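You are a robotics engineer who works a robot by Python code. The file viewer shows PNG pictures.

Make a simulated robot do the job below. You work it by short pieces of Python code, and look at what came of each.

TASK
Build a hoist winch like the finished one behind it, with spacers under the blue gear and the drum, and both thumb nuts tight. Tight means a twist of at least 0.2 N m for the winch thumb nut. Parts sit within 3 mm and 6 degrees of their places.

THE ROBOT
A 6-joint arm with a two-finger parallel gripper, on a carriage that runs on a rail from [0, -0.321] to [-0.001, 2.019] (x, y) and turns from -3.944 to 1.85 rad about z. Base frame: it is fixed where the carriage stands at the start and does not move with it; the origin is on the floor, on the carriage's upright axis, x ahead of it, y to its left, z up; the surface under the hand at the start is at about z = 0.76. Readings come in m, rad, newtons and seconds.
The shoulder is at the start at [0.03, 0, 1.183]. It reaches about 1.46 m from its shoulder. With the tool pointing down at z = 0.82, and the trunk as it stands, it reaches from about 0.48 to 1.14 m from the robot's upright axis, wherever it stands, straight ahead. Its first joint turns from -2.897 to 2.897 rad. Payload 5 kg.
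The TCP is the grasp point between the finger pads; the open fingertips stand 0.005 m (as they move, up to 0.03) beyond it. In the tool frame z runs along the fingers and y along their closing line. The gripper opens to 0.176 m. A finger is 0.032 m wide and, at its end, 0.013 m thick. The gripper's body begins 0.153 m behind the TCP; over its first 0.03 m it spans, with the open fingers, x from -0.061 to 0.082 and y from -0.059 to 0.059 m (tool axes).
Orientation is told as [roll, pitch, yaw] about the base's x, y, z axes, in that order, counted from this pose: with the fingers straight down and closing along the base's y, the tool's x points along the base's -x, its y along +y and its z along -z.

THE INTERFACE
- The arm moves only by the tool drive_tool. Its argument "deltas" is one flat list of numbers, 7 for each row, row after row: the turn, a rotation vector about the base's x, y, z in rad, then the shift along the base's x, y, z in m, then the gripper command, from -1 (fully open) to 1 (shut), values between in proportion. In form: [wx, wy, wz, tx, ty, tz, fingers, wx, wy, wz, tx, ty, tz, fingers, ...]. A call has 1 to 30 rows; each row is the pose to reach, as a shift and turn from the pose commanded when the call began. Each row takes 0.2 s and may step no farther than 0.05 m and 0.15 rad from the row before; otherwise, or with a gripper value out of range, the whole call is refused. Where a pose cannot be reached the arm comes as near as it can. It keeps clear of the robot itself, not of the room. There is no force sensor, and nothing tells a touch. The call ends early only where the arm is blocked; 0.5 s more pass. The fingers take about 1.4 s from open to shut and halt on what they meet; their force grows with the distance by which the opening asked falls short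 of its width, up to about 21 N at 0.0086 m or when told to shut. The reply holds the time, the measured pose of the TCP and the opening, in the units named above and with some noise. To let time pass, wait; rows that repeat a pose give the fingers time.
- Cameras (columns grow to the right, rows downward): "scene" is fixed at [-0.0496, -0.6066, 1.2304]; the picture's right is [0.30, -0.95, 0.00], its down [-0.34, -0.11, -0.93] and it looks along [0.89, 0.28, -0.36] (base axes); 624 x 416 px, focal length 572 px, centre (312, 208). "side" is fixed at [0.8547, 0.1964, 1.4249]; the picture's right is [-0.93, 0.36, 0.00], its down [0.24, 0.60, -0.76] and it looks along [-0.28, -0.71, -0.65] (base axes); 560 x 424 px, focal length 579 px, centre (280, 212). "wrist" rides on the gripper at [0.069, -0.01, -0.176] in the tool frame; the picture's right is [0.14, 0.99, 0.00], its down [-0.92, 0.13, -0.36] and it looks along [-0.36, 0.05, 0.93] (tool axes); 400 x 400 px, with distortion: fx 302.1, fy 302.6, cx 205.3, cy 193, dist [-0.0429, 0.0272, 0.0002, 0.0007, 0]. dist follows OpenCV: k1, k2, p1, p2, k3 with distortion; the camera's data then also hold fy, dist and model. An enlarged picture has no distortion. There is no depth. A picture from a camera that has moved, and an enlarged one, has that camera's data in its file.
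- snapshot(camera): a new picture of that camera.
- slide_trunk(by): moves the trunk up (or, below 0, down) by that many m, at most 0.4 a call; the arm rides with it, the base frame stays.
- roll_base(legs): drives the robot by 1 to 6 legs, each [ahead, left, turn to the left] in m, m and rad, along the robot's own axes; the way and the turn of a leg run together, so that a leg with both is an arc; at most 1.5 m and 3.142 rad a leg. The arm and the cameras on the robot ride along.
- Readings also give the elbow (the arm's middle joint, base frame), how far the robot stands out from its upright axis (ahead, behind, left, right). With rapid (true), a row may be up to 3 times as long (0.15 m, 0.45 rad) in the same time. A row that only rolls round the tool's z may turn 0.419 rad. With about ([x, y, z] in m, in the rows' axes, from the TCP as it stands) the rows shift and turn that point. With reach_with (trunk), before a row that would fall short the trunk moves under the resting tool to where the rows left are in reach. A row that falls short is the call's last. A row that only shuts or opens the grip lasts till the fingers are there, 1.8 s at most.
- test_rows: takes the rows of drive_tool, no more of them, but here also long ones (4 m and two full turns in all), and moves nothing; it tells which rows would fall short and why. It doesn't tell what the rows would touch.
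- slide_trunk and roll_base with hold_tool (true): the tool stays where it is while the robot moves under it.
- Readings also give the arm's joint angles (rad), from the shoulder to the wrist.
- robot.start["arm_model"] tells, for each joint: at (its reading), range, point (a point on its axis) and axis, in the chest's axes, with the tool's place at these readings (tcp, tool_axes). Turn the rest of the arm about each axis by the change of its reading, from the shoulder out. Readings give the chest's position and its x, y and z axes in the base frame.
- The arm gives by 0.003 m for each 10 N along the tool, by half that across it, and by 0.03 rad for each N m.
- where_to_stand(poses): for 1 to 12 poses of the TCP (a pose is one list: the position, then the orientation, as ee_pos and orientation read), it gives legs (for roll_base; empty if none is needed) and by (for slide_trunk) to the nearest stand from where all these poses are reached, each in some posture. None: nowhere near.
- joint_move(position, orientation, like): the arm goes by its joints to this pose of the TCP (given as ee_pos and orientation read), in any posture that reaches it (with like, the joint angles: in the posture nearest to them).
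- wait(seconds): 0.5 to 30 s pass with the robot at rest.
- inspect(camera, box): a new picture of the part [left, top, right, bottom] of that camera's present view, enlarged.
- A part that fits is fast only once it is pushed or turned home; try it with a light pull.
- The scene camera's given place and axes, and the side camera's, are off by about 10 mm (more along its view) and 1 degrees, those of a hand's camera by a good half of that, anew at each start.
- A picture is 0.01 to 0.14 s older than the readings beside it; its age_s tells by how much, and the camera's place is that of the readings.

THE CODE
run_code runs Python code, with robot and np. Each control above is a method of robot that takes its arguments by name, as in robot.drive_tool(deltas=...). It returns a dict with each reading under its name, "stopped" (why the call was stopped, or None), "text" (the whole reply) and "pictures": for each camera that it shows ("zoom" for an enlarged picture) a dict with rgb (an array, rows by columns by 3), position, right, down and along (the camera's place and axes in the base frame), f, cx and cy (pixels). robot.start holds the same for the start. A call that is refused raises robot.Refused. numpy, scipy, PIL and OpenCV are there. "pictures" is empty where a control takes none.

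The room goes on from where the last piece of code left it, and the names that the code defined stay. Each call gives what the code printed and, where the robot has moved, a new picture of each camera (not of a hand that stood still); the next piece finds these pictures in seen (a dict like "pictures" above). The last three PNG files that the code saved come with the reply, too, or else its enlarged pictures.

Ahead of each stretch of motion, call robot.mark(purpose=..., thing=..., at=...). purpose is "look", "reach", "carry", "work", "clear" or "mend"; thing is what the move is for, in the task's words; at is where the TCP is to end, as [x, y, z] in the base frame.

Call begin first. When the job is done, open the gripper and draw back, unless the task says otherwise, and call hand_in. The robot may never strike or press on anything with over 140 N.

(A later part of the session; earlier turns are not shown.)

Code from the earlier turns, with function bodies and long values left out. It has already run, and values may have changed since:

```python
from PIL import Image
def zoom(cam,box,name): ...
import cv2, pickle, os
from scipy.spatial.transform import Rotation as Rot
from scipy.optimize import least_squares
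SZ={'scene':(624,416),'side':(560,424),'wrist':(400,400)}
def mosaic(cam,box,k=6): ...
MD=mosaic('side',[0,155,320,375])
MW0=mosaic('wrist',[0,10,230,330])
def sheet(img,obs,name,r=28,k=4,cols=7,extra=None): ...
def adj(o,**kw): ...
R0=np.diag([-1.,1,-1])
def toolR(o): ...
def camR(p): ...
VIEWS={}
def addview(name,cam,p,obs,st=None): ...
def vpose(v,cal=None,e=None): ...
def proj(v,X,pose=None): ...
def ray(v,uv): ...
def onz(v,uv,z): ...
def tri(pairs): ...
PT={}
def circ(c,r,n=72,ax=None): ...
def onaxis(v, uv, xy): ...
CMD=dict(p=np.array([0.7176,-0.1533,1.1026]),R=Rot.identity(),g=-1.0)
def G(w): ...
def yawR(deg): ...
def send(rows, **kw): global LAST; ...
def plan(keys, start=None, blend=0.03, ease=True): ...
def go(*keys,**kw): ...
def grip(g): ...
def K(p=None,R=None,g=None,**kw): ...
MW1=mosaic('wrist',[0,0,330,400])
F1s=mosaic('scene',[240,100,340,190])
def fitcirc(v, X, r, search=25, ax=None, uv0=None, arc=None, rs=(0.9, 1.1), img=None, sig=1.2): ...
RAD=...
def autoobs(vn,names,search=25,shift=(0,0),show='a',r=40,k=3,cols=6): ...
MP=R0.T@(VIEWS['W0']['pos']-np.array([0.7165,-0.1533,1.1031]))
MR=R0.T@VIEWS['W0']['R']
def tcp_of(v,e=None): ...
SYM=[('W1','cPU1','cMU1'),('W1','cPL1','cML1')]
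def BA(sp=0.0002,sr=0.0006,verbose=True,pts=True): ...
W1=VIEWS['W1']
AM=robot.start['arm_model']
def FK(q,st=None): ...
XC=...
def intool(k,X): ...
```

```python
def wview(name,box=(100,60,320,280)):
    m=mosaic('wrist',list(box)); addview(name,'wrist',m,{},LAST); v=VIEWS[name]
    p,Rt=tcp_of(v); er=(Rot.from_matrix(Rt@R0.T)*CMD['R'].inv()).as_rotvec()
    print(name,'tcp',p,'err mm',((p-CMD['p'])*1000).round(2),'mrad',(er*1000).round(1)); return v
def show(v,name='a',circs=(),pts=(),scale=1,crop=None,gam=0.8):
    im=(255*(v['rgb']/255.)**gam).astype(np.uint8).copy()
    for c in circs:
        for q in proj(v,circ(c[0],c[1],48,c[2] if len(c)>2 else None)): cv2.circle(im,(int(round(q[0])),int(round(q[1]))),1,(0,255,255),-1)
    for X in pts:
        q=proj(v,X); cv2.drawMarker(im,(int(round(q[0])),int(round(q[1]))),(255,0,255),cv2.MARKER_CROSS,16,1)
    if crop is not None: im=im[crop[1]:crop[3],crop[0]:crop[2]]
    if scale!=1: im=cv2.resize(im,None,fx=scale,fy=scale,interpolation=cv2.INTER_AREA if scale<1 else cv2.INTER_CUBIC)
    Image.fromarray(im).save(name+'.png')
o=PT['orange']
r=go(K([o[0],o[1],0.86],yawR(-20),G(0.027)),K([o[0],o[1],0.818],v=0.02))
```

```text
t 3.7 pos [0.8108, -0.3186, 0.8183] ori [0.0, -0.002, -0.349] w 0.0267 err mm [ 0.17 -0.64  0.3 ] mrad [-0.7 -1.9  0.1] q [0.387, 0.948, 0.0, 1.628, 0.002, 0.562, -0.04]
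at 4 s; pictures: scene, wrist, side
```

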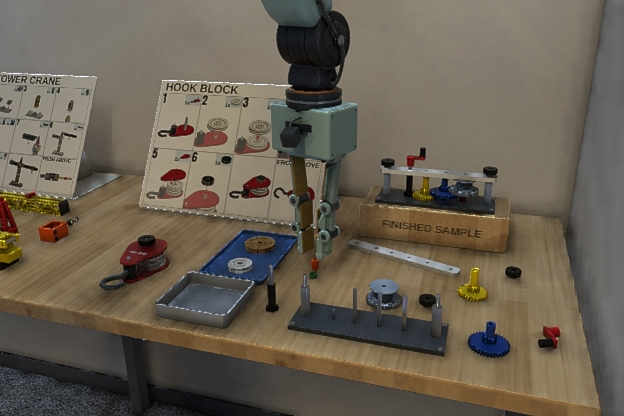

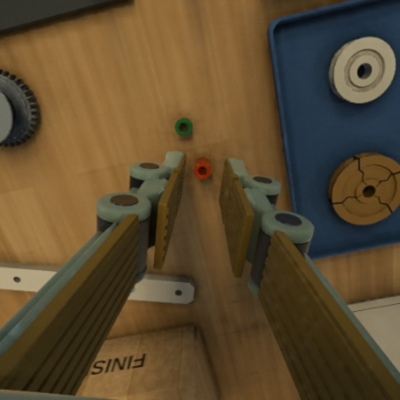

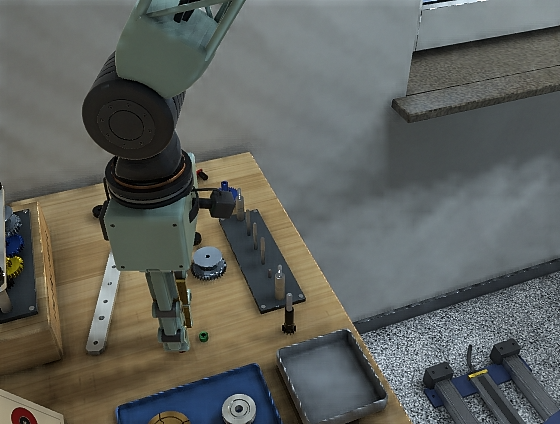

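```python
W2=wview('W2',(0,0,330,330))
show(W2,'a',circs=[(PT[n],RAD[n]) for n in ('orange','green','h0','h1')],scale=.7)
```

```text
W2 tcp [ 0.8118 -0.3201  0.8183] err mm [ 1.14 -2.13  0.27] mrad [-1.9 -3.6 -2.2]
at 4 s; pictures: a.png
```

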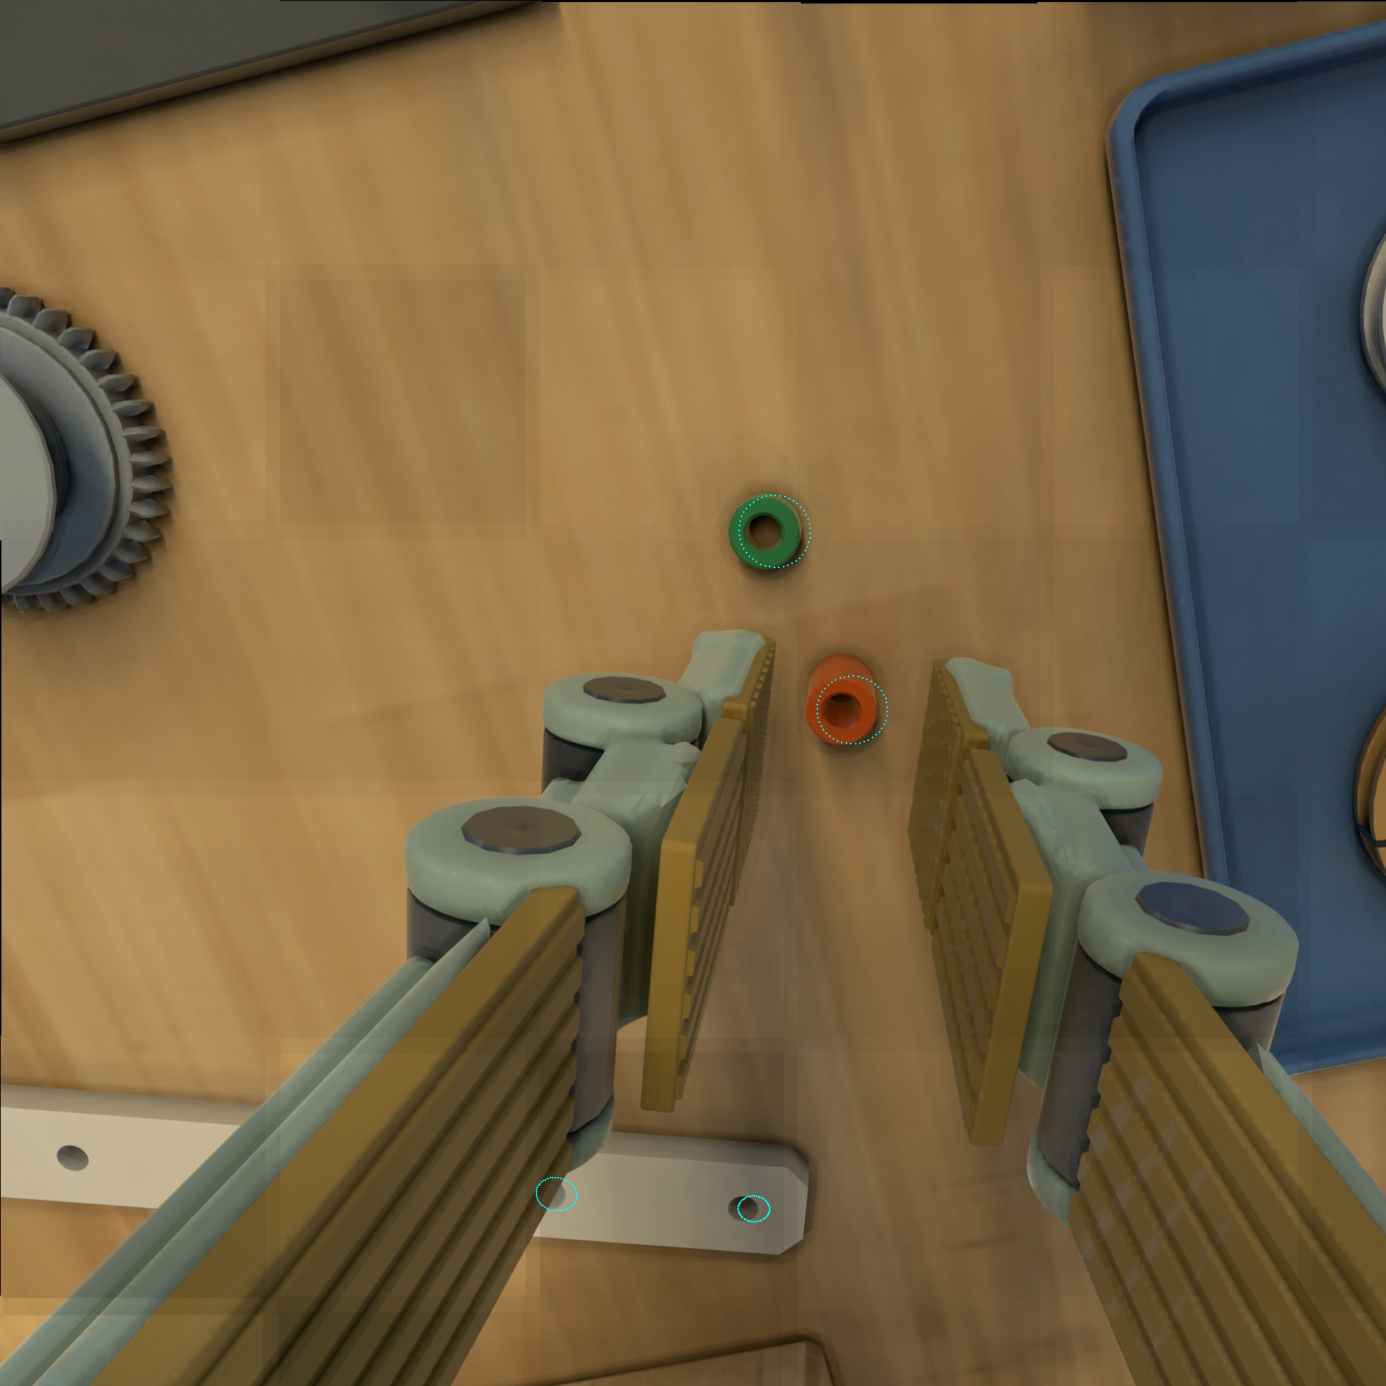

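```python
def rebase(v,p,R):
    v['rpos'],v['rR']=v.get('rpos',v['pos']),v.get('rR',v['R']); Rt=R.as_matrix()@R0
    v['pos']=p+Rt@MP; v['R']=Rt@MR; v['cmd']=(np.array(p),R); v.pop('e',None)
rebase(VIEWS['W0'],np.array([0.7165,-0.1533,1.1031]),Rot.identity())
rebase(W1,np.array([0.7739,-0.29,0.9705]),yawR(-10))
rebase(W2,CMD['p'],CMD['R'])
autoobs('W2',['orange','green','h0','h4','crack'],show='a',r=70,k=2)
W1['obs'].pop('cpa1'); XC=[c for c in XC if c[1]!='cpa1']
BA(sp=.0005,sr=.003,pts=['orange','green','p2','p3','rFL','shaft'])
def report(k):
    v=VIEWS[k]; p,Rt=tcp_of(v,v['e']); cp,cR=v['cmd']
    f=lambda p,Rm:(((p-cp)*1000).round(2),((Rot.from_matrix(Rm)*cR.inv()).as_rotvec()*1000).round(1))
    print(k,'true-cmd',*f(p,Rt@R0.T))
    p2,R2=tcp_of(dict(pos=v['rpos'],R=v['rR'])); print('   cam reading',*f(p2,R2@R0.T))
    st=v['st']; print('   ee reading',*f(np.array(st['ee_pos']),Rot.from_euler('xyz',st['orientation']).as_matrix()))
    a,b=FK(st['joint angles']); print('   fk',*f(a,Rot.from_euler('xyz',b).as_matrix()))
for k in ('W0','W1','W2'): report(k)
print(intool('W2',PT['orange']))
```

```text
orange [ -1.1 -12.4] 6.4 0.79 | green [ -0.9 -11.8] 6.4 0.97 | h0 [ -1.5 -12.5] 3.34 1.16 | h4 [  1.1 -14.1] 3.34 1.38 | crack [-26.5  24. ] 4.29 0.31 | 
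scene [-0.0136  0.0011  0.0055 -0.008  -0.0058  0.006 ]
side [-0.0036 -0.0063  0.0001 -0.0004 -0.0084 -0.0071]
wrist [0.0016 0.004  0.0026 0.0097 0.0024 0.0125]
sd wrist [0.0003 0.0006 0.0008 0.0025 0.0019 0.0023]
S rms 0.18 {} 
D rms 0.13 {} 
W0 rms 1.61 {'crack': [3.0, 8.2]} [-0.44  0.53 -0.04 -1.7  -1.54 -1.01]
W1 rms 0.65 {'cpb1': [2.4, -0.4]} [ 0.16 -0.4  -0.57  5.7   3.21 -0.82]
F1s rms 0.11 {} 
W2 rms 8.81 {'crack': [21.6, -17.6]} [ 0.24 -0.12  0.64 -0.63 -0.88  1.45]
orange [ 0.8099 -0.3179  0.7775] [0.6  0.53 0.91]
green [ 0.7769 -0.3247  0.7685] [0.6  0.51 0.92]
p2 [ 0.6512 -0.4645  0.8237] [0.79 0.73 0.84]
p3 [ 0.6511 -0.5004  0.8237] [0.86 0.79 0.84]
rFL [ 0.6811 -0.3431  0.769 ] [0.64 0.55 0.92]
shaft [ 0.6584 -0.2967  0.8359] [0.62 0.54 0.83]
W0 true-cmd [-0.15  0.16  0.05] [-1.7 -1.5 -1. ]
   cam reading [0. 0. 0.] [0. 0. 0.]
   ee reading [ 1.1  0.  -0.7] [0. 0. 0.]
   fk [-0.33 -0.11  0.12] [0.1 0.4 0.2]
W1 true-cmd [-0.4   0.55 -0.81] [ 5.7  3.2 -0.8]
   cam reading [ 0.66  0.44 -0.1 ] [ 6.   1.4 -0.6]
   ee reading [-0.9 -0.3  0.4] [ 5.8  4.  -2.5]
   fk [ 0.14 -0.55  0.53] [ 7.6  1.7 -2. ]
W2 true-cmd [ 0.41 -0.13  0.71] [-0.6 -0.9  1.4]
   cam reading [ 1.14 -2.13  0.27] [-1.9 -3.6 -2.2]
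   ee reading [ 0.17 -0.64  0.3 ] [-0.7 -1.9  0.1]
   fk [ 2.23 -0.68  1.32] [-0.4 -3.7  0.6]
[ 0.0011 -0.0002  0.0412]
at 4 s; pictures: a.png
```

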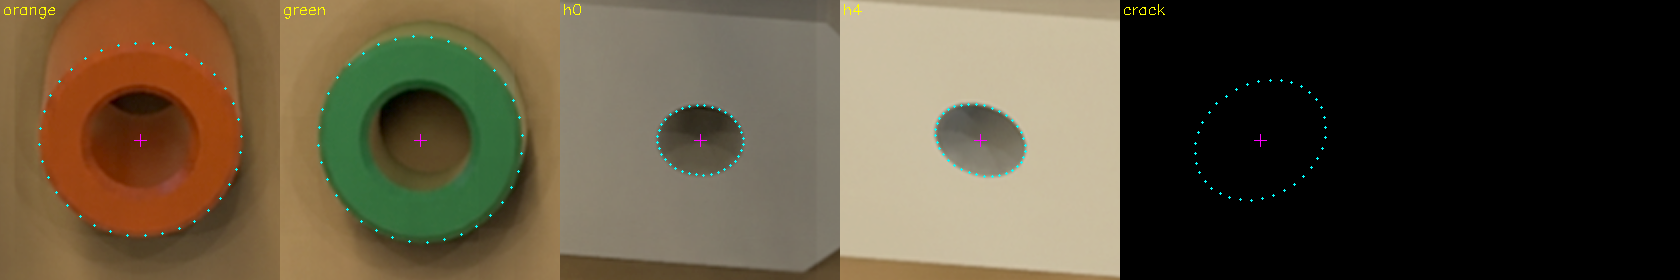

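```python
W2['obs'].pop('crack'); W2['obs']['orange']=(W2['obs']['orange'][0],W2['obs']['orange'][1]+1)
BA(sp=.0005,sr=.003,pts=['orange','green','p2','p3','rFL','shaft'])
def wview(name,box=(100,60,320,280)):
    m=mosaic('wrist',list(box)); addview(name,'wrist',m,{},LAST); v=VIEWS[name]; rebase(v,CMD['p'],CMD['R']); return v
o=PT['orange']; ZT=o[2]-0.018; print('table',ZT)
r=go(K([o[0],o[1],ZT+0.036],v=0.012))
r=grip(1.0)
Wg=wview('Wg',(160,120,260,220)); show(Wg,'a',circs=[(PT['orange'],.0064)],scale=1.5)
m=mosaic('scene',[280,235,350,290]); Image.fromarray(m['rgb']).resize((840,660),Image.BICUBIC).save('b.png')
```

```text
scene [-0.0132  0.0011  0.0058 -0.0077 -0.0062  0.0062]
side [-0.0037 -0.0061  0.001   0.     -0.0083 -0.0068]
wrist [0.0017 0.0038 0.0028 0.0089 0.0014 0.0126]
sd wrist [0.0003 0.0006 0.0008 0.0025 0.002  0.0023]
S rms 0.1 {} 
D rms 0.12 {} 
W0 rms 0.41 {} [-0.32  0.38 -0.05 -1.49 -0.6  -0.72]
W1 rms 0.65 {'cpb1': [2.7, -0.4]} [ 0.3  -0.59 -0.23  6.41  4.32 -0.58]
F1s rms 0.1 {} 
W2 rms 0.08 {} [ 0.    0.14  0.28 -2.04 -1.94  0.87]
orange [ 0.8098 -0.318   0.7779] [0.6  0.54 0.87]
green [ 0.7768 -0.3248  0.7689] [0.6  0.52 0.88]
p2 [ 0.6511 -0.4645  0.824 ] [0.78 0.73 0.81]
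p3 [ 0.6511 -0.5004  0.824 ] [0.85 0.78 0.81]
rFL [ 0.6811 -0.3431  0.7693] [0.64 0.56 0.88]
shaft [ 0.6584 -0.2968  0.8362] [0.62 0.55 0.79]
table 0.7598806987644598
t 4.6 pos [0.8103, -0.3181, 0.7958] ori [0.0, -0.001, -0.349] w 0.0267 err mm [ 0.5  -0.08 -0.08] mrad [-0.3 -0.9  0.1] q [0.387, 0.976, 0.0, 1.628, 0.002, 0.538, -0.04]
t 5.1 pos [0.8105, -0.3189, 0.7957] ori [0.0, -0.001, -0.349] w 0.0129 err mm [ 0.7  -0.88 -0.18] mrad [-0.3 -0.9  0.1] q [0.387, 0.976, 0.0, 1.63, 0.002, 0.536, -0.04]
at 5 s; pictures: scene, wrist, side, a.png, b.png
```

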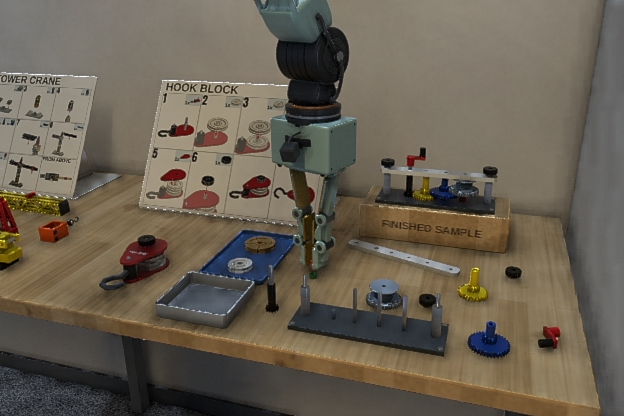

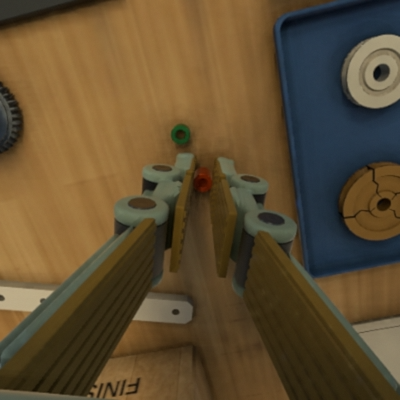

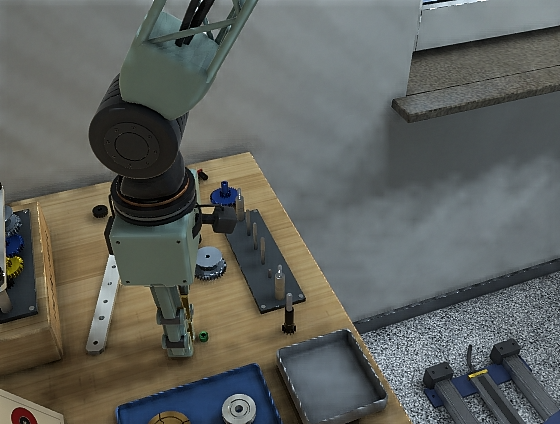

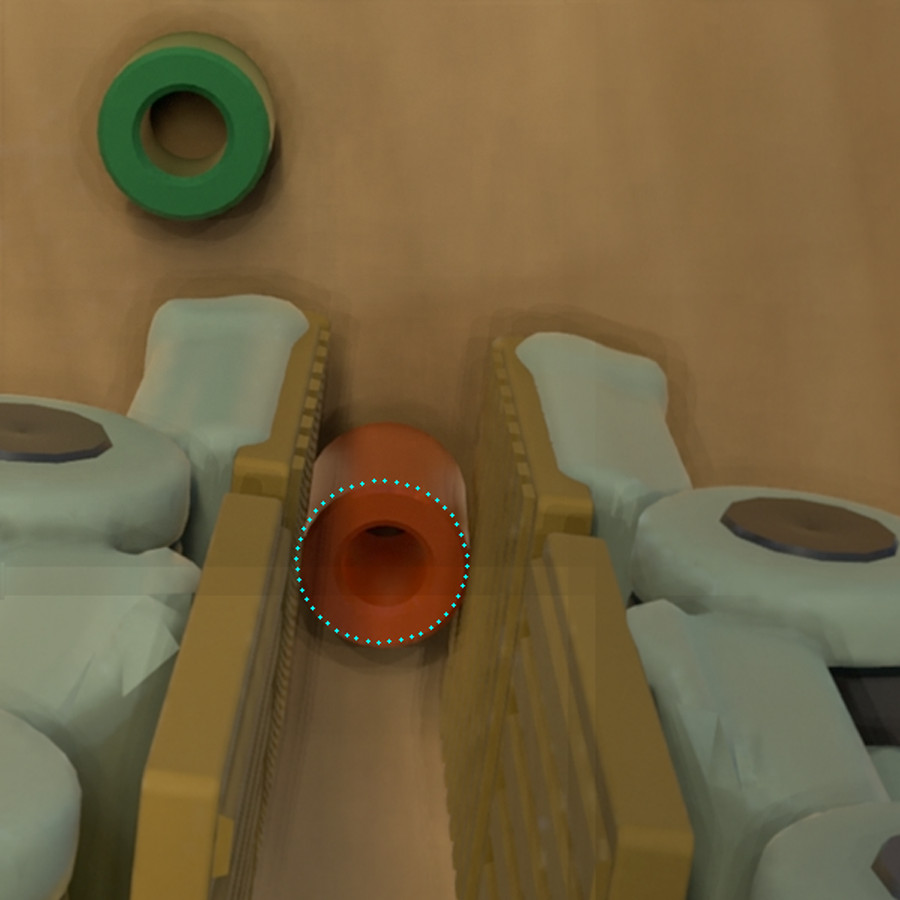

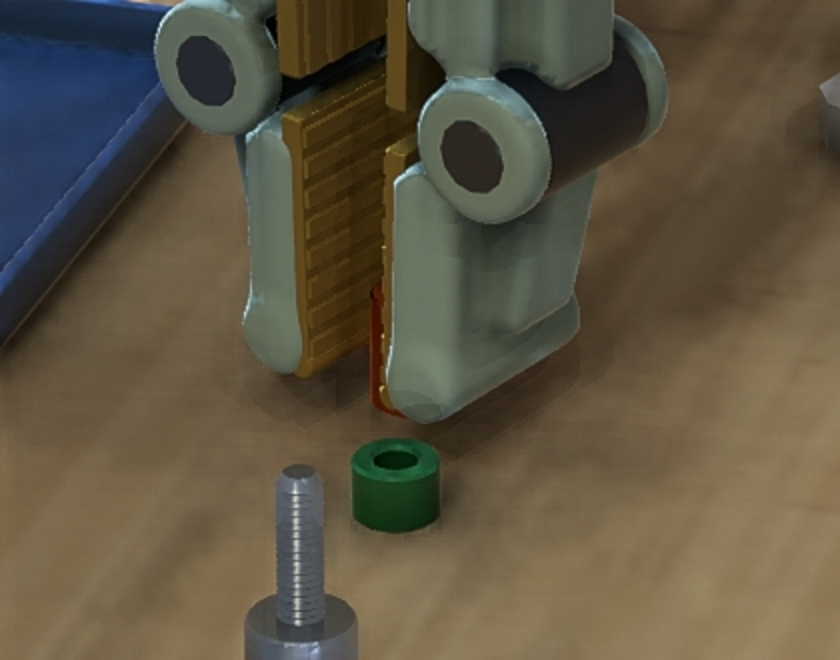

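```python
p3=PT['p3'].copy(); c=CMD['p'].copy()
robot.mark(purpose='carry',thing='orange spacer (under the drum)',at=[float(p3[0]),float(p3[1]),ZT+0.044])
r=go(K([c[0],c[1],0.85],v=0.035,b=0.03),K([p3[0],p3[1],0.895],yawR(-90),b=0.02),K([p3[0],p3[1],0.867],v=0.015))
```

```text
t 8.3 pos [0.65, -0.4997, 0.8644] ori [0.0, 0.0, -1.57] w 0.0001 err mm [-1.09  0.65 -2.6 ] mrad [0.  0.  0.8] q [0.677, 0.848, 0.0, 1.754, 0.0, 0.539, 0.892]
at 8 s; pictures: scene, wrist, side
```

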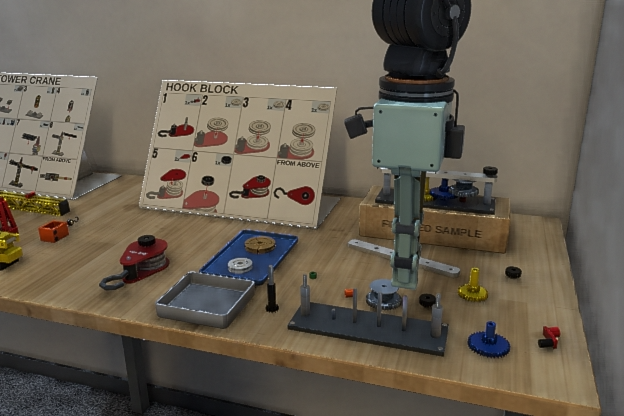

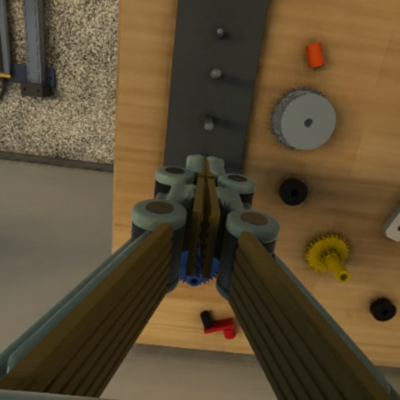

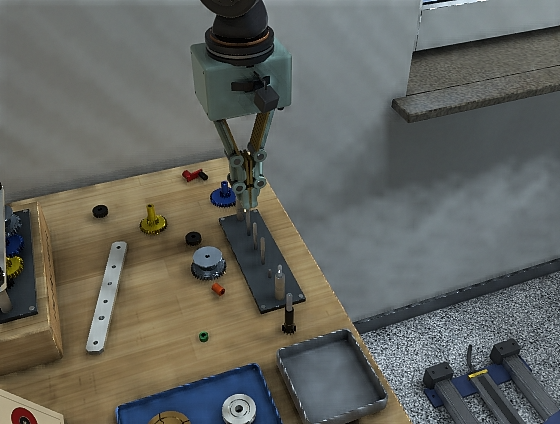

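```python
W3=wview('W3',(110,0,330,260))
show(W3,'a',circs=[(PT[n],RAD[n]) for n in ('p0','p1','p2','p3','postL','postR','rNL','rFL','rNR','rFR','drum')])
def fview(name,cam,X,half=(30,30)):
    v0=VIEWS['S' if cam=='scene' else 'D']; pos,R=vpose(v0); d=(np.asarray(X)-pos)@R; W,H=SZ[cam]; f=robot.start['pictures'][cam]['f']
    u=W/2+f*d[0]/d[2]; w=H/2+f*d[1]/d[2]
    m=mosaic(cam,[int(u-half[0]),int(w-half[1]),int(u+half[0]),int(w+half[1])]); addview(name,cam,m,{}); return VIEWS[name]
Sx=fview('Sx','scene',p3+[0,0,.02],(40,45)); Dx=fview('Dx','side',p3+[0,0,.02],(40,45))
cs=[(CMD['p']-[0,0,.036],.0065),(p3,.0016)]
show(Sx,'b',circs=cs,scale=1.5); show(Dx,'c',circs=cs,scale=1.5)
```

```text
at 8 s; pictures: a.png, b.png, c.png
```

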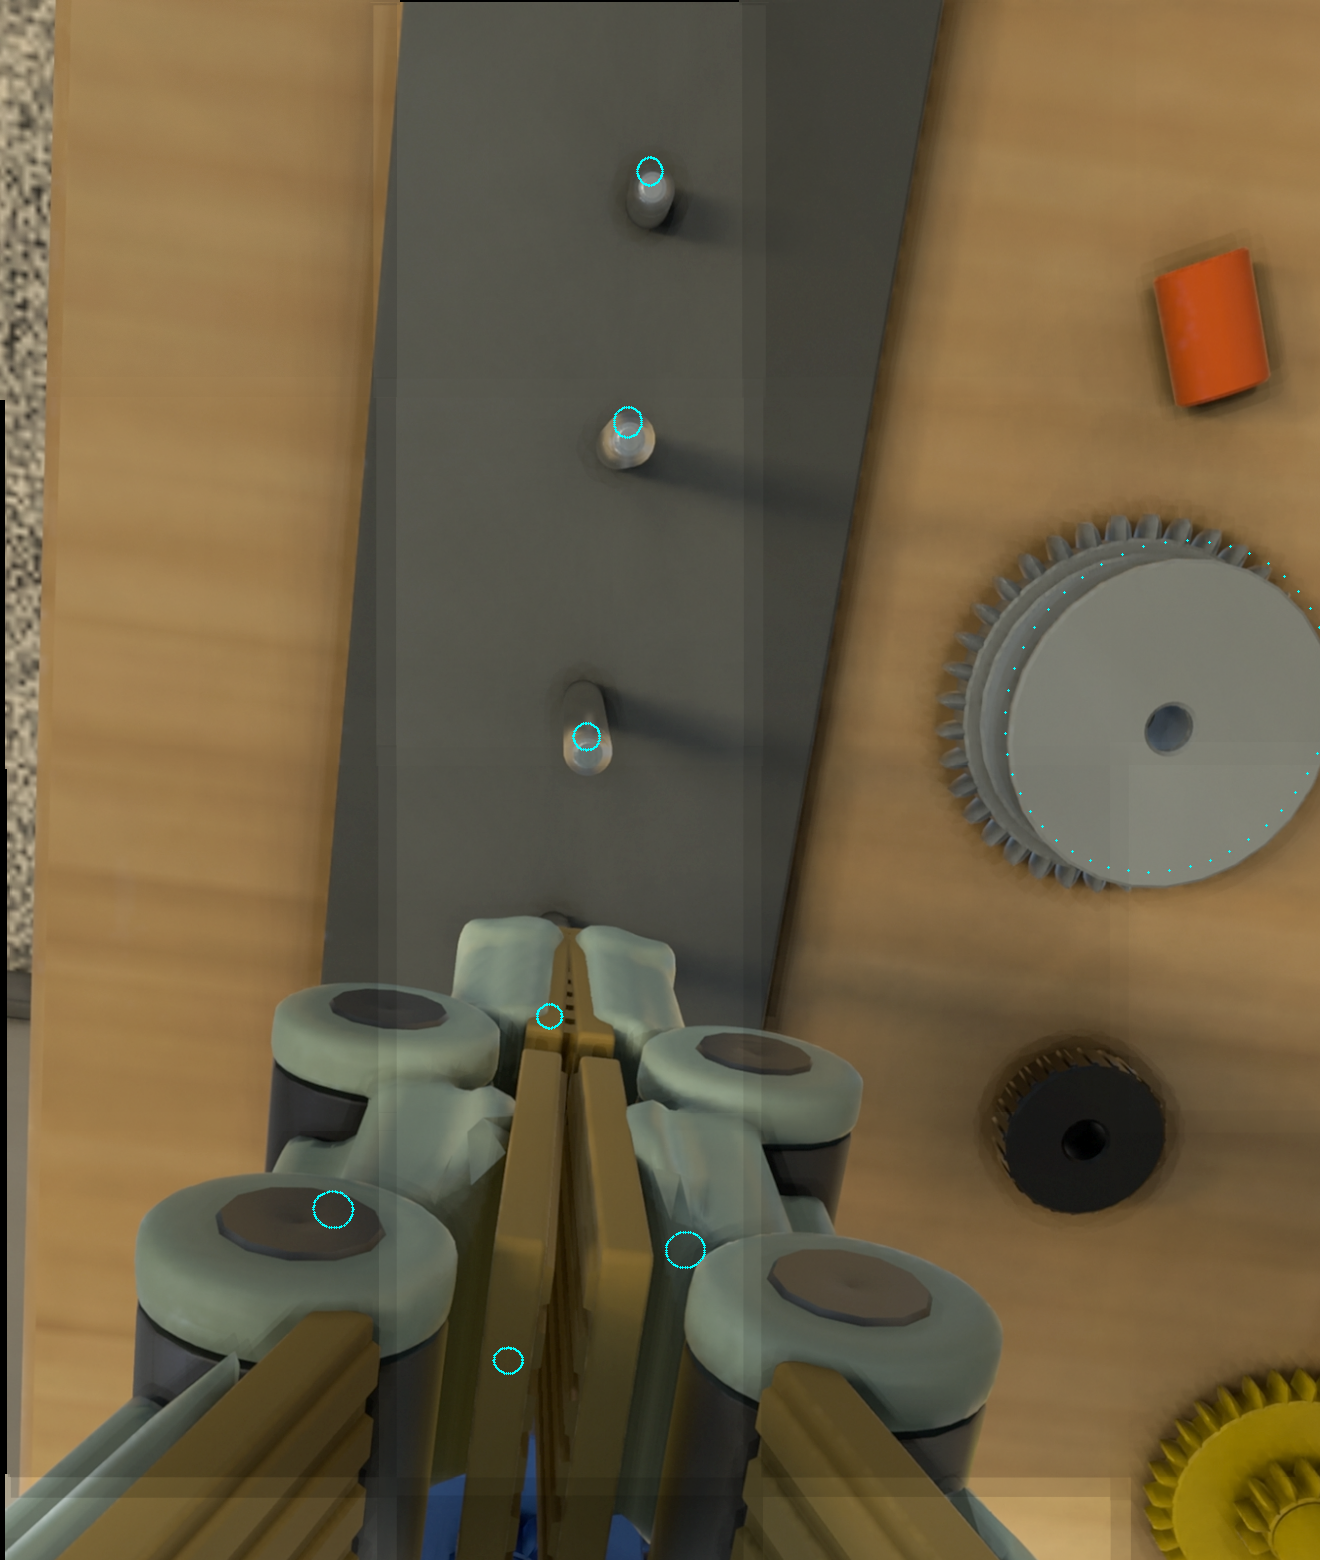

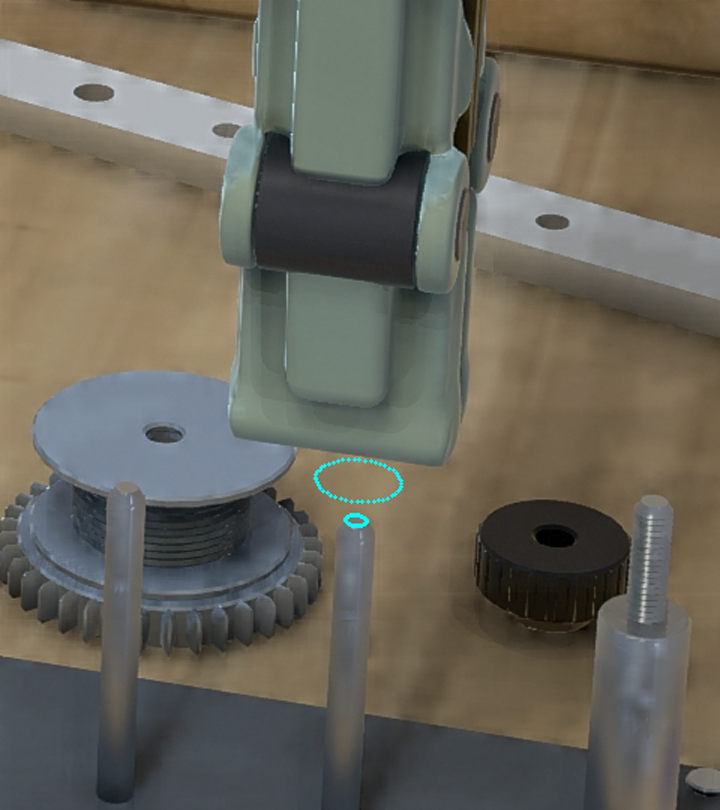

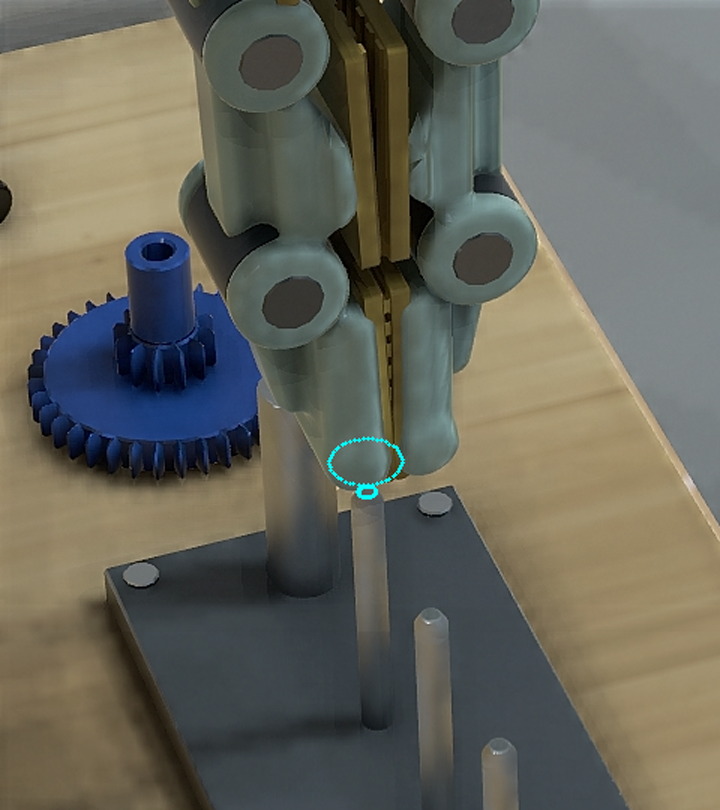

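```python
autoobs('W3',['p0','p1','p2','drum','nutA'],show='a',r=60,k=2)
So=fview('So','scene',[0.73,-0.42,0.77],(45,30)); Do=fview('Do','side',[0.73,-0.42,0.77],(45,40))
show(So,'b',circs=[(PT['drum'],.023),(PT['green'],.0064)],scale=2); show(Do,'c',circs=[(PT['drum'],.023),(PT['nutA'],.013)],scale=2)
```

```text
p0 [ 2.6 16. ] 1.81 0.99 | p1 [12.8 20.6] 1.74 0.71 | p2 [-13.    3.4] 1.39 0.71 | drum [ 2.  16.6] 22.85 0.83 | nutA [ 1.5 11.6] 13.14 0.83 |
at 8 s; pictures: a.png, b.png, c.png
```

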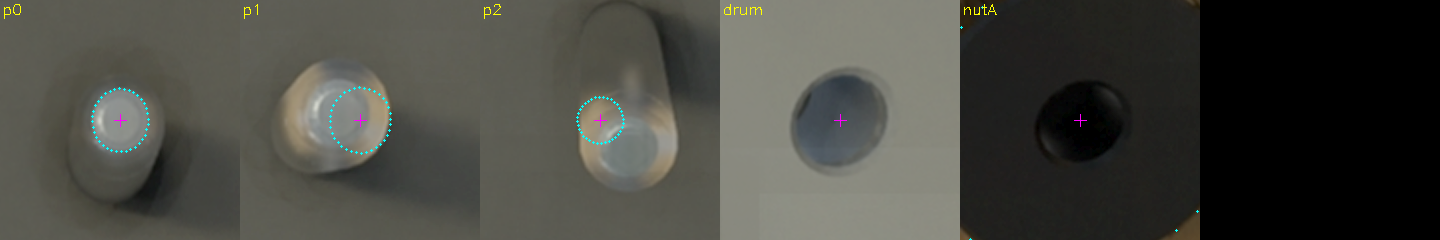

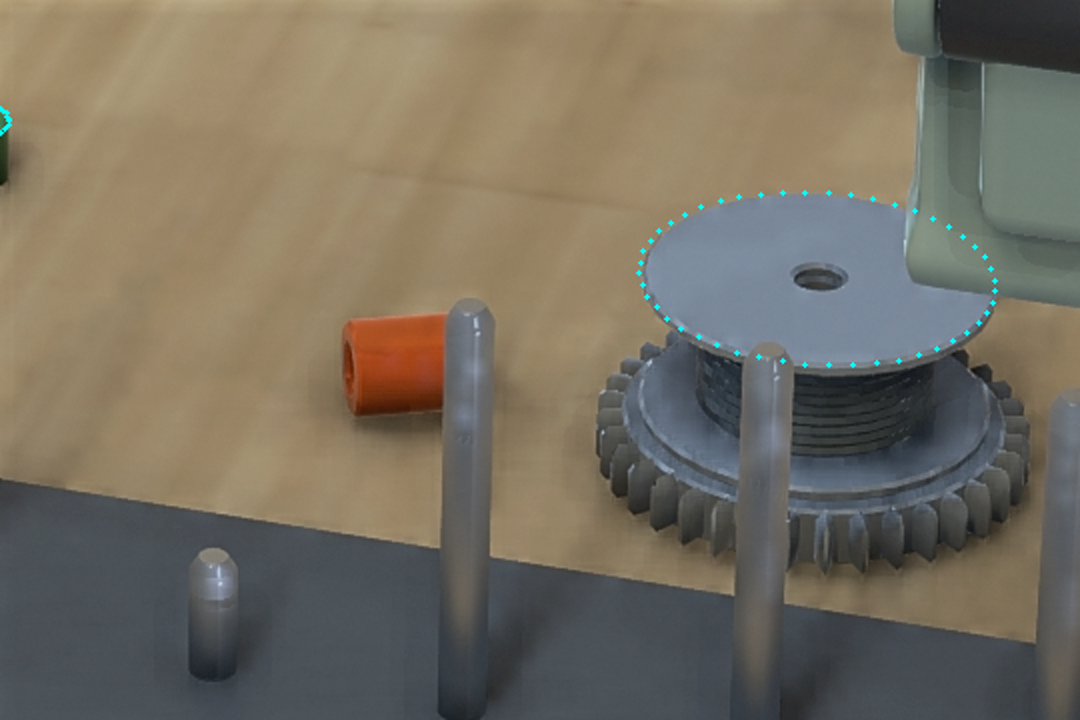

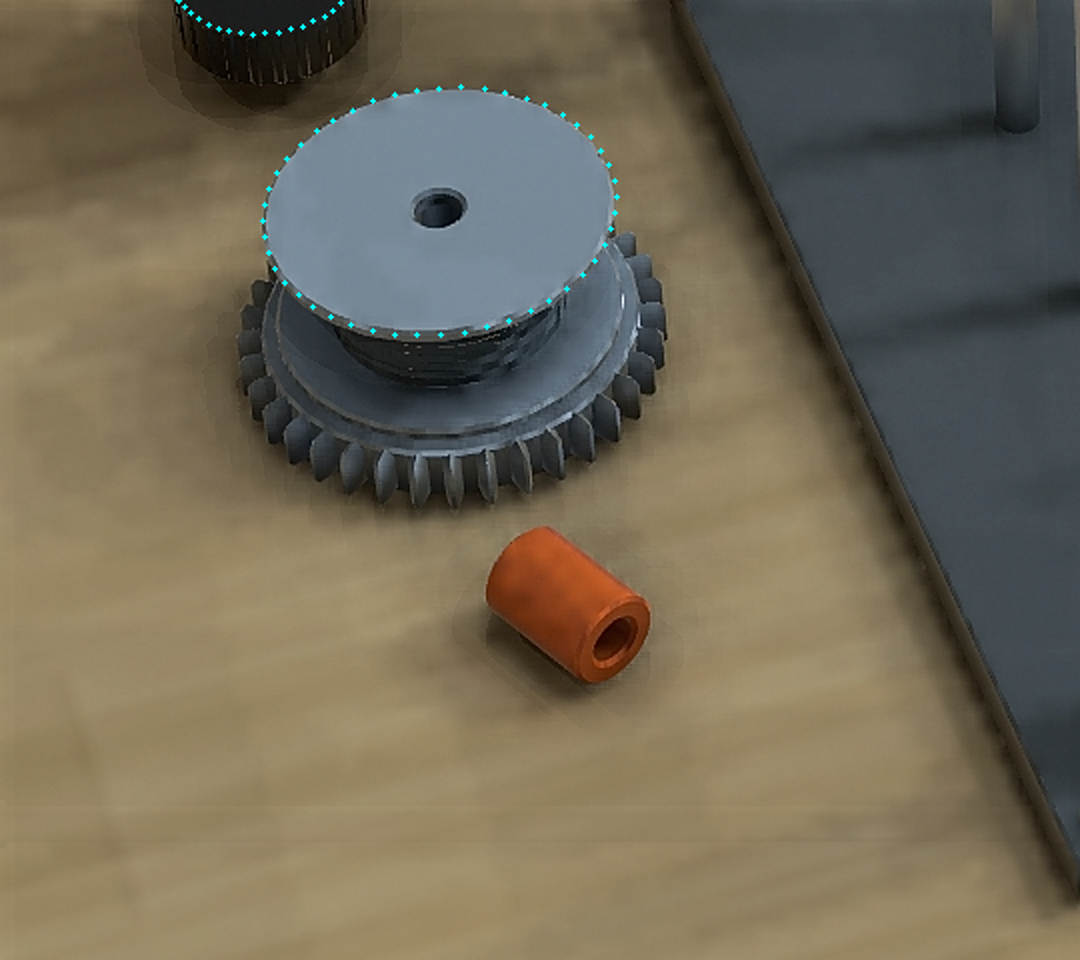

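```python
o=W3['obs']; o['p1']=(o['p1'][0]-11.5,o['p1'][1]-4); o['p2']=(o['p2'][0]+14.5,o['p2'][1]+13.5)
Rt=CMD['R'].as_matrix()@R0
ex1={}
for n,(a,b) in dict(cPU=((271,62),(850,1283)),cPL=((293,302),(755,1050)),cMU=((484,17),(300,1219)),cML=((481,260),(389,1006))).items():
    a=np.array(a)/1.5; X=tri([(Dx,a),(W3,b)])
    uv,rr,s,E=fitcirc(Dx,X,.0054,3,ax=Rt[:,0],uv0=a,rs=(.97,1.03)); Dx['obs'][n+'3']=tuple(uv); ex1[n+'3']=E; W3['obs'][n+'3']=b
sheet(Dx['rgb'],Dx['obs'],'a',r=40,k=3,cols=4,extra=ex1)
sheet(W3['rgb'],{k:W3['obs'][k] for k in ex1},'b',r=100,k=2,cols=4)
VIEWS['D3']=VIEWS.pop('Dx')
SYM+=[('W3','cPU3','cMU3'),('W3','cPL3','cML3')]
XC+=[(k,n+k[1],0,.0174,.0002) for k in ('W1','W3') for n in ('cPU','cPL','cMU','cML')]
BA(sp=.0005,sr=.003,pts=['orange','green','p2','p3','rFL','shaft'])
for k in ('W0','W1','W2','W3'): report(k)
for n in ex1: print(n,intool('W3',PT[n]))
```

```text
scene [-0.0129  0.0017  0.0033 -0.0076 -0.006   0.0062]
side [-0.0035 -0.006   0.      0.0002 -0.0084 -0.0064]
wrist [ 0.0019  0.0039  0.0028  0.0092 -0.0001  0.0122]
sd wrist [0.0002 0.0004 0.0007 0.0017 0.0015 0.0018]
S rms 0.13 {} 
D rms 0.11 {} 
W0 rms 0.41 {} [-0.5   0.49  0.17 -0.67 -0.56 -1.03]
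W1 rms 0.67 {'drum': [-1.9, 0.2], 'cpb1': [2.6, -0.8]} [ 0.27 -1.03 -0.1   7.58  4.42 -0.85]
F1s rms 0.1 {} 
W2 rms 0.11 {} [ 0.01 -0.26  0.05 -1.47 -1.73  0.57]
W3 rms 0.76 {} [ 0.18  0.59 -0.12  1.71  3.72  1.17]
D3 rms 0.1 {} 
orange [ 0.8098 -0.3185  0.7772] [0.48 0.47 0.78]
green [ 0.7767 -0.3253  0.7682] [0.46 0.44 0.79]
p2 [ 0.6507 -0.4654  0.8233] [0.49 0.52 0.74]
p3 [ 0.6507 -0.5013  0.8234] [0.54 0.57 0.74]
rFL [ 0.6808 -0.3437  0.7686] [0.45 0.44 0.79]
shaft [ 0.6581 -0.2972  0.8356] [0.43 0.43 0.73]
W0 true-cmd [-0.39  0.3   0.2 ] [-0.7 -0.6 -1. ]
   cam reading [0. 0. 0.] [0. 0. 0.]
   ee reading [ 1.1  0.  -0.7] [0. 0. 0.]
   fk [-0.33 -0.11  0.12] [0.1 0.4 0.2]
W1 true-cmd [-0.51  0.25 -0.42] [ 7.6  4.4 -0.9]
   cam reading [ 0.66  0.44 -0.1 ] [ 6.   1.4 -0.6]
   ee reading [-0.9 -0.3  0.4] [ 5.8  4.  -2.5]
   fk [ 0.14 -0.55  0.53] [ 7.6  1.7 -2. ]
W2 true-cmd [ 0.32 -0.48  0.19] [-1.5 -1.7  0.6]
   cam reading [ 1.14 -2.13  0.27] [-1.9 -3.6 -2.2]
   ee reading [ 0.17 -0.64  0.3 ] [-0.7 -1.9  0.1]
   fk [ 2.23 -0.68  1.32] [-0.4 -3.7  0.6]
W3 true-cmd [-0.4   0.91 -0.28] [1.7 3.7 1.2]
   cam reading [ 0.58  0.03 -1.46] [-0.7  0.7  1.3]
   ee reading [-1.09  0.65 -2.6 ] [0.  0.  0.8]
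   fk [ 0.54  0.79 -1.52] [-0.4 -0.5  2. ]
cPU3 [ 0.0174  0.0183 -0.0689]
cPL3 [ 0.0175  0.0172 -0.0188]
cMU3 [ 0.0174 -0.0184 -0.0688]
cML3 [ 0.0174 -0.017  -0.0188]
at 8 s; pictures: a.png, b.png
```

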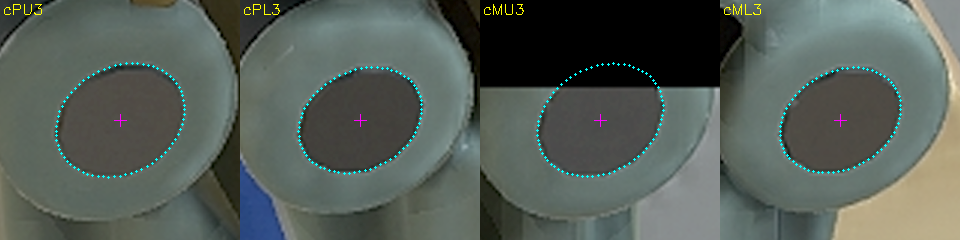

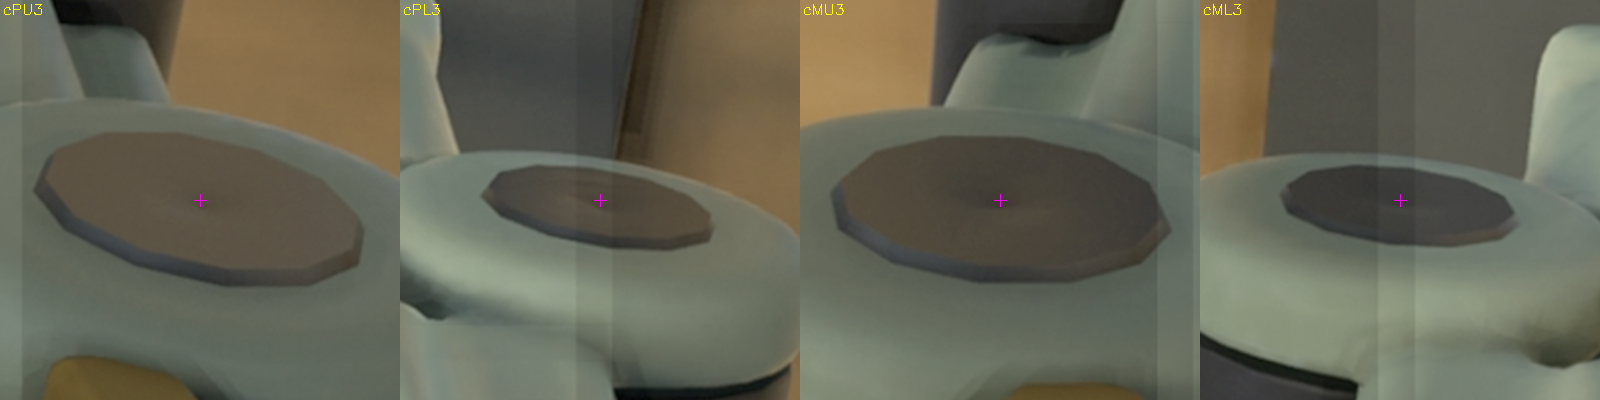

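```python
def tipz(w): return 0.030-(0.0918-np.sqrt(0.0918**2-(0.0186+w/2-0.044)**2))
def contour(v,test,seed):
    hsv=cv2.cvtColor(cv2.GaussianBlur(v['rgb'],(0,0),0.8),cv2.COLOR_RGB2HSV).astype(int)
    m=test(hsv[...,0],hsv[...,1],hsv[...,2]).astype(np.uint8); m=cv2.morphologyEx(m,cv2.MORPH_OPEN,np.ones((3,3),np.uint8))
    cs,_=cv2.findContours(m,cv2.RETR_EXTERNAL,cv2.CHAIN_APPROX_NONE)
    c=max(cs,key=lambda c:cv2.pointPolygonTest(c,(float(seed[0]),float(seed[1])),True)); return c[:,0].astype(float)
def hulldist(P,q):
    h=P[cv2.convexHull(P.astype(np.float32),returnPoints=False)[:,0]]; e=np.roll(h,-1,0)-h; n=np.stack([e[:,1],-e[:,0]],1); n/=np.linalg.norm(n,axis=1)[:,None]+1e-12
    if ((h.mean(0)-h[0])@n[0])>0: n=-n
    return ((q[:,None]-h[None])*n[None]).sum(-1).max(1)
def cylpts(c,a,r,L,ch=0.0004):
    a=np.asarray(a)/np.linalg.norm(a); return np.vstack([circ(c+s*a*(L/2-d),rr,48,a) for s in (-1,1) for d,rr in ((0,r-ch),(ch,r))])
isor=lambda h,s,v:((h<11)|(h>175))&(s>150)&(v>45)
ZT=PT['orange'][2]-0.018; print(ZT)
c1=contour(W3,isor,(1210,330)); c2=contour(Do,isor,(275,295))
def res(x):
    P=cylpts(x[:3],[np.cos(x[3]),np.sin(x[3]),0],x[4],x[5]); return np.concatenate([hulldist(proj(W3,P),c1)+.5,hulldist(proj(Do,P),c2)+.5])
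s=least_squares(res,[0.729,-0.405,ZT+.0065,-1.25,.0065,.018],x_scale=[.001,.001,.001,.1,.001,.001],loss='soft_l1'); print(s.x,np.degrees(s.x[3]),np.std(s.fun))
OC=s.x[:3].copy(); OA=s.x[3]
print(PT['drum'],PT['shaft'],PT['postL'],PT['postR'])
```

```text
0.7592105739729256
[ 0.7331 -0.4027  0.7661 -1.1281  0.0063  0.0181] -64.63813797792002 0.6424239019260453
[ 0.7334 -0.4562  0.7874] [ 0.6581 -0.2972  0.8356] [ 0.6507 -0.3539  0.8344] [ 0.6508 -0.5459  0.8344]
at 8 s; pictures: none, as the robot has not moved
```

```python
ZT=0.7595; ZP=ZT+0.008
def boxpts(x,y,z,d=0.004):
    ax=[np.linspace(a,b,max(2,int(abs(b-a)/d)+1)) for a,b in (x,y,z)]; g=np.stack(np.meshgrid(*ax,indexing='ij'),-1)
    m=np.zeros(g.shape[:3],bool); m[[0,-1]]=True; m[:,[0,-1]]=True; m[:,:,[0,-1]]=True; return g[m]
def handpts(w):
    t=tipz(w); h=w/2; F=[boxpts((-.016,.016),(h,h+.013),(t-.04,t),.003),boxpts((-.009,.009),(h,h+.021),(t-.04,t-.02)),boxpts((-.016,.016),(h,h+.028),(t-.09,t-.045))]
    for zc in (t-.0455,t-.0955):
        for x in np.linspace(-.0175,.0175,8): F.append(circ([x,h+.0182,zc],.0115,16,[1,0,0]))
    for s in np.linspace(0,1,10): F.append(circ([-.016,h+.0186+(.044-h-.0186)*s,t-.0955+(-.157-t+.0955)*s],.013,10,[1,0,0])); F.append(F[-1]*[-1,1,1])
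    F=np.vstack(F)
    return np.vstack([F,F*[1,-1,1],boxpts((-.061,.061),(-.059,.059),(-.26,-.153),.012),boxpts((.06,.105),(-.035,.02),(-.225,-.165),.01),boxpts((-.085,-.06),(-.03,.03),(-.24,-.17),.012),circ([0,0,-.33],.07,16),circ([0,0,-.28],.06,16)])
OBS={}
def cyl(n,c,r,z1,z0=None): OBS[n]=('c',np.array(c[:2]),r,ZT if z0 is None else z0,z1)
def setobs():
    for n in ('p0','p1','p2','p3'): cyl(n,PT[n],.003,PT[n][2])
    for n in ('postL','postR'): cyl(n,PT[n],.007,ZP+.047); cyl(n+'t',PT[n],.003,PT[n][2])
    cyl('shaft',PT['shaft'],.0065,PT['shaft'][2]); cyl('drum',PT['drum'],.023,ZT+.028); cyl('drumg',PT['drum'],.0285,ZT+.008)
    cyl('yellow',PT['yellow'],.0065,ZT+.046); cyl('yellowg',PT['yellow'],.024,ZT+.008); cyl('blue',PT['blue'],.0065,ZT+.037); cyl('blueg',PT['blue'],.0285,ZT+.008)
    cyl('nutA',PT['nutA'],.013,ZT+.015); cyl('nutB',PT['nutB'],.013,ZT+.015); cyl('green',PT['green'],.0065,ZT+.009)
    OBS['plate']=('b',np.array([.615,-.561,ZT]),np.array([.687,-.338,ZP])); OBS['table']=('b',np.array([.55,-.8,.7]),np.array([1.2,1,ZT]))
    OBS['sample']=('b',np.array([.965,-.64,ZT]),np.array([1.07,-.36,.95])); OBS['tray']=('b',np.array([.59,-.27,ZT]),np.array([.74,-.12,ZT+.03]))
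setobs()
def sdist(o,P):
    if o[0]=='c': q=np.stack([np.linalg.norm(P[:,:2]-o[1],axis=1)-o[2],np.maximum(P[:,2]-o[4],o[3]-P[:,2])],1)
    else: q=np.maximum(o[1]-P,P-o[2])
    return np.linalg.norm(np.maximum(q,0),axis=1)+np.minimum(q.max(1),0)
def clear(rows,wmin=0,extra=None,skip=(),lim=0.015,start=None):
    out={}; st=start or CMD; prev=(st['p'],st['R'],st['g'])
    for i,(p,R,g) in enumerate(rows):
        for s in (.33,.67,1):
            pp=prev[0]+(p-prev[0])*s; RR=Rot.from_rotvec((R*prev[1].inv()).as_rotvec()*s)*prev[1]; w=max((1-(prev[2]+(g-prev[2])*s))*.088,wmin)
            H=handpts(w); H=H if extra is None else np.vstack([H,extra]); P=H@(RR.as_matrix()@R0).T+pp
            for n,o in OBS.items():
                if n in skip: continue
                d=sdist(o,P).min()
                if d<out.get(n,(9,))[0]: out[n]=(d,i)
        prev=(p,R,g)
    print(len(rows),'rows; clearance mm',{n:(round(float(d)*1000,1),i) for n,(d,i) in out.items() if d<lim})
def test(rows):
    d=[]
    for p,R,g in rows[:: max(1,int(np.ceil(len(rows)/29)))]+[rows[-1]]: d+=list((R*CMD['R'].inv()).as_rotvec())+list(p-CMD['p'])+[g]
    print(robot.test_rows(deltas=[float(x) for x in d[-210:]])['text'])
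def RT(yaw,pitch): return Rot.from_euler('yz',[pitch,yaw],degrees=True)
def TM(R): return R.as_matrix()@R0
Rp=RT(np.degrees(OA),-50); apex=np.array([OC[0],OC[1],ZT+.0015])
Pg=apex-TM(Rp)@[.016,0,tipz(.013)]; print(Pg,TM(Rp))
Ppre=Pg-TM(Rp)[:,2]*0.022
rows=plan([K(Pg-TM(Rp)[:,2]*0.06+[0,0,.045],Rp,G(.023)),K(Ppre,v=.025)])
clear(rows); rows2=rows+plan([K(Pg,v=.01)],start=dict(p=Ppre,R=Rp,g=G(.023))); clear(rows2)
Hin=(OC-Pg)@TM(Rp); Rq=RT(0,40); Pq=PT['p3']+[0,0,.017]-TM(Rq)@Hin; print(Hin,Pq)
rows3=plan([K(Pg+[0,0,.06]),K(Pq+[0,0,.03],Rq),K(Pq),K(Pq-[0,0,.051])],start=dict(p=Pg,R=Rp,g=G(.013)))
clear(rows3,start=dict(p=Pg,R=Rp,g=G(.013)),extra=cylpts(Hin,TM(Rp).T@[np.cos(OA),np.sin(OA),0],.0065,.018))
test(rows2+rows3)
```

```text
[ 0.7283 -0.3926  0.7913] [[-0.2753  0.9036  0.3281]
 [ 0.5808  0.4283 -0.6922]
 [-0.766   0.     -0.6428]]
11 rows; clearance mm {'postL': (11.3, 10), 'postLt': (10.0, 10)}
15 rows; clearance mm {'postL': (9.1, 14), 'postLt': (6.6, 14), 'drum': (4.3, 14), 'drumg': (10.4, 14), 'plate': (15.0, 14), 'table': (0.9, 14)}
[ 0.0121 -0.      0.0247] [ 0.6758 -0.5013  0.8516]
18 rows; clearance mm {'p2': (12.5, 16), 'p3': (3.1, 16), 'postLt': (11.3, 0), 'postR': (14.4, 17), 'drum': (7.3, 0), 'drumg': (14.9, 0), 'plate': (1.3, 17), 'table': (7.3, 0)}
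would fall short: row 4, 5, 6, 7, 8, 9 (row 4: joint 6 at its end (1 is at the shoulder); short by 0.016 m and 0.105 rad; another posture of the arm reaches the last pose; with reach_with the robot looks for a place from which the rows are in reach)
at 8 s; pictures: scene, wrist, side
```

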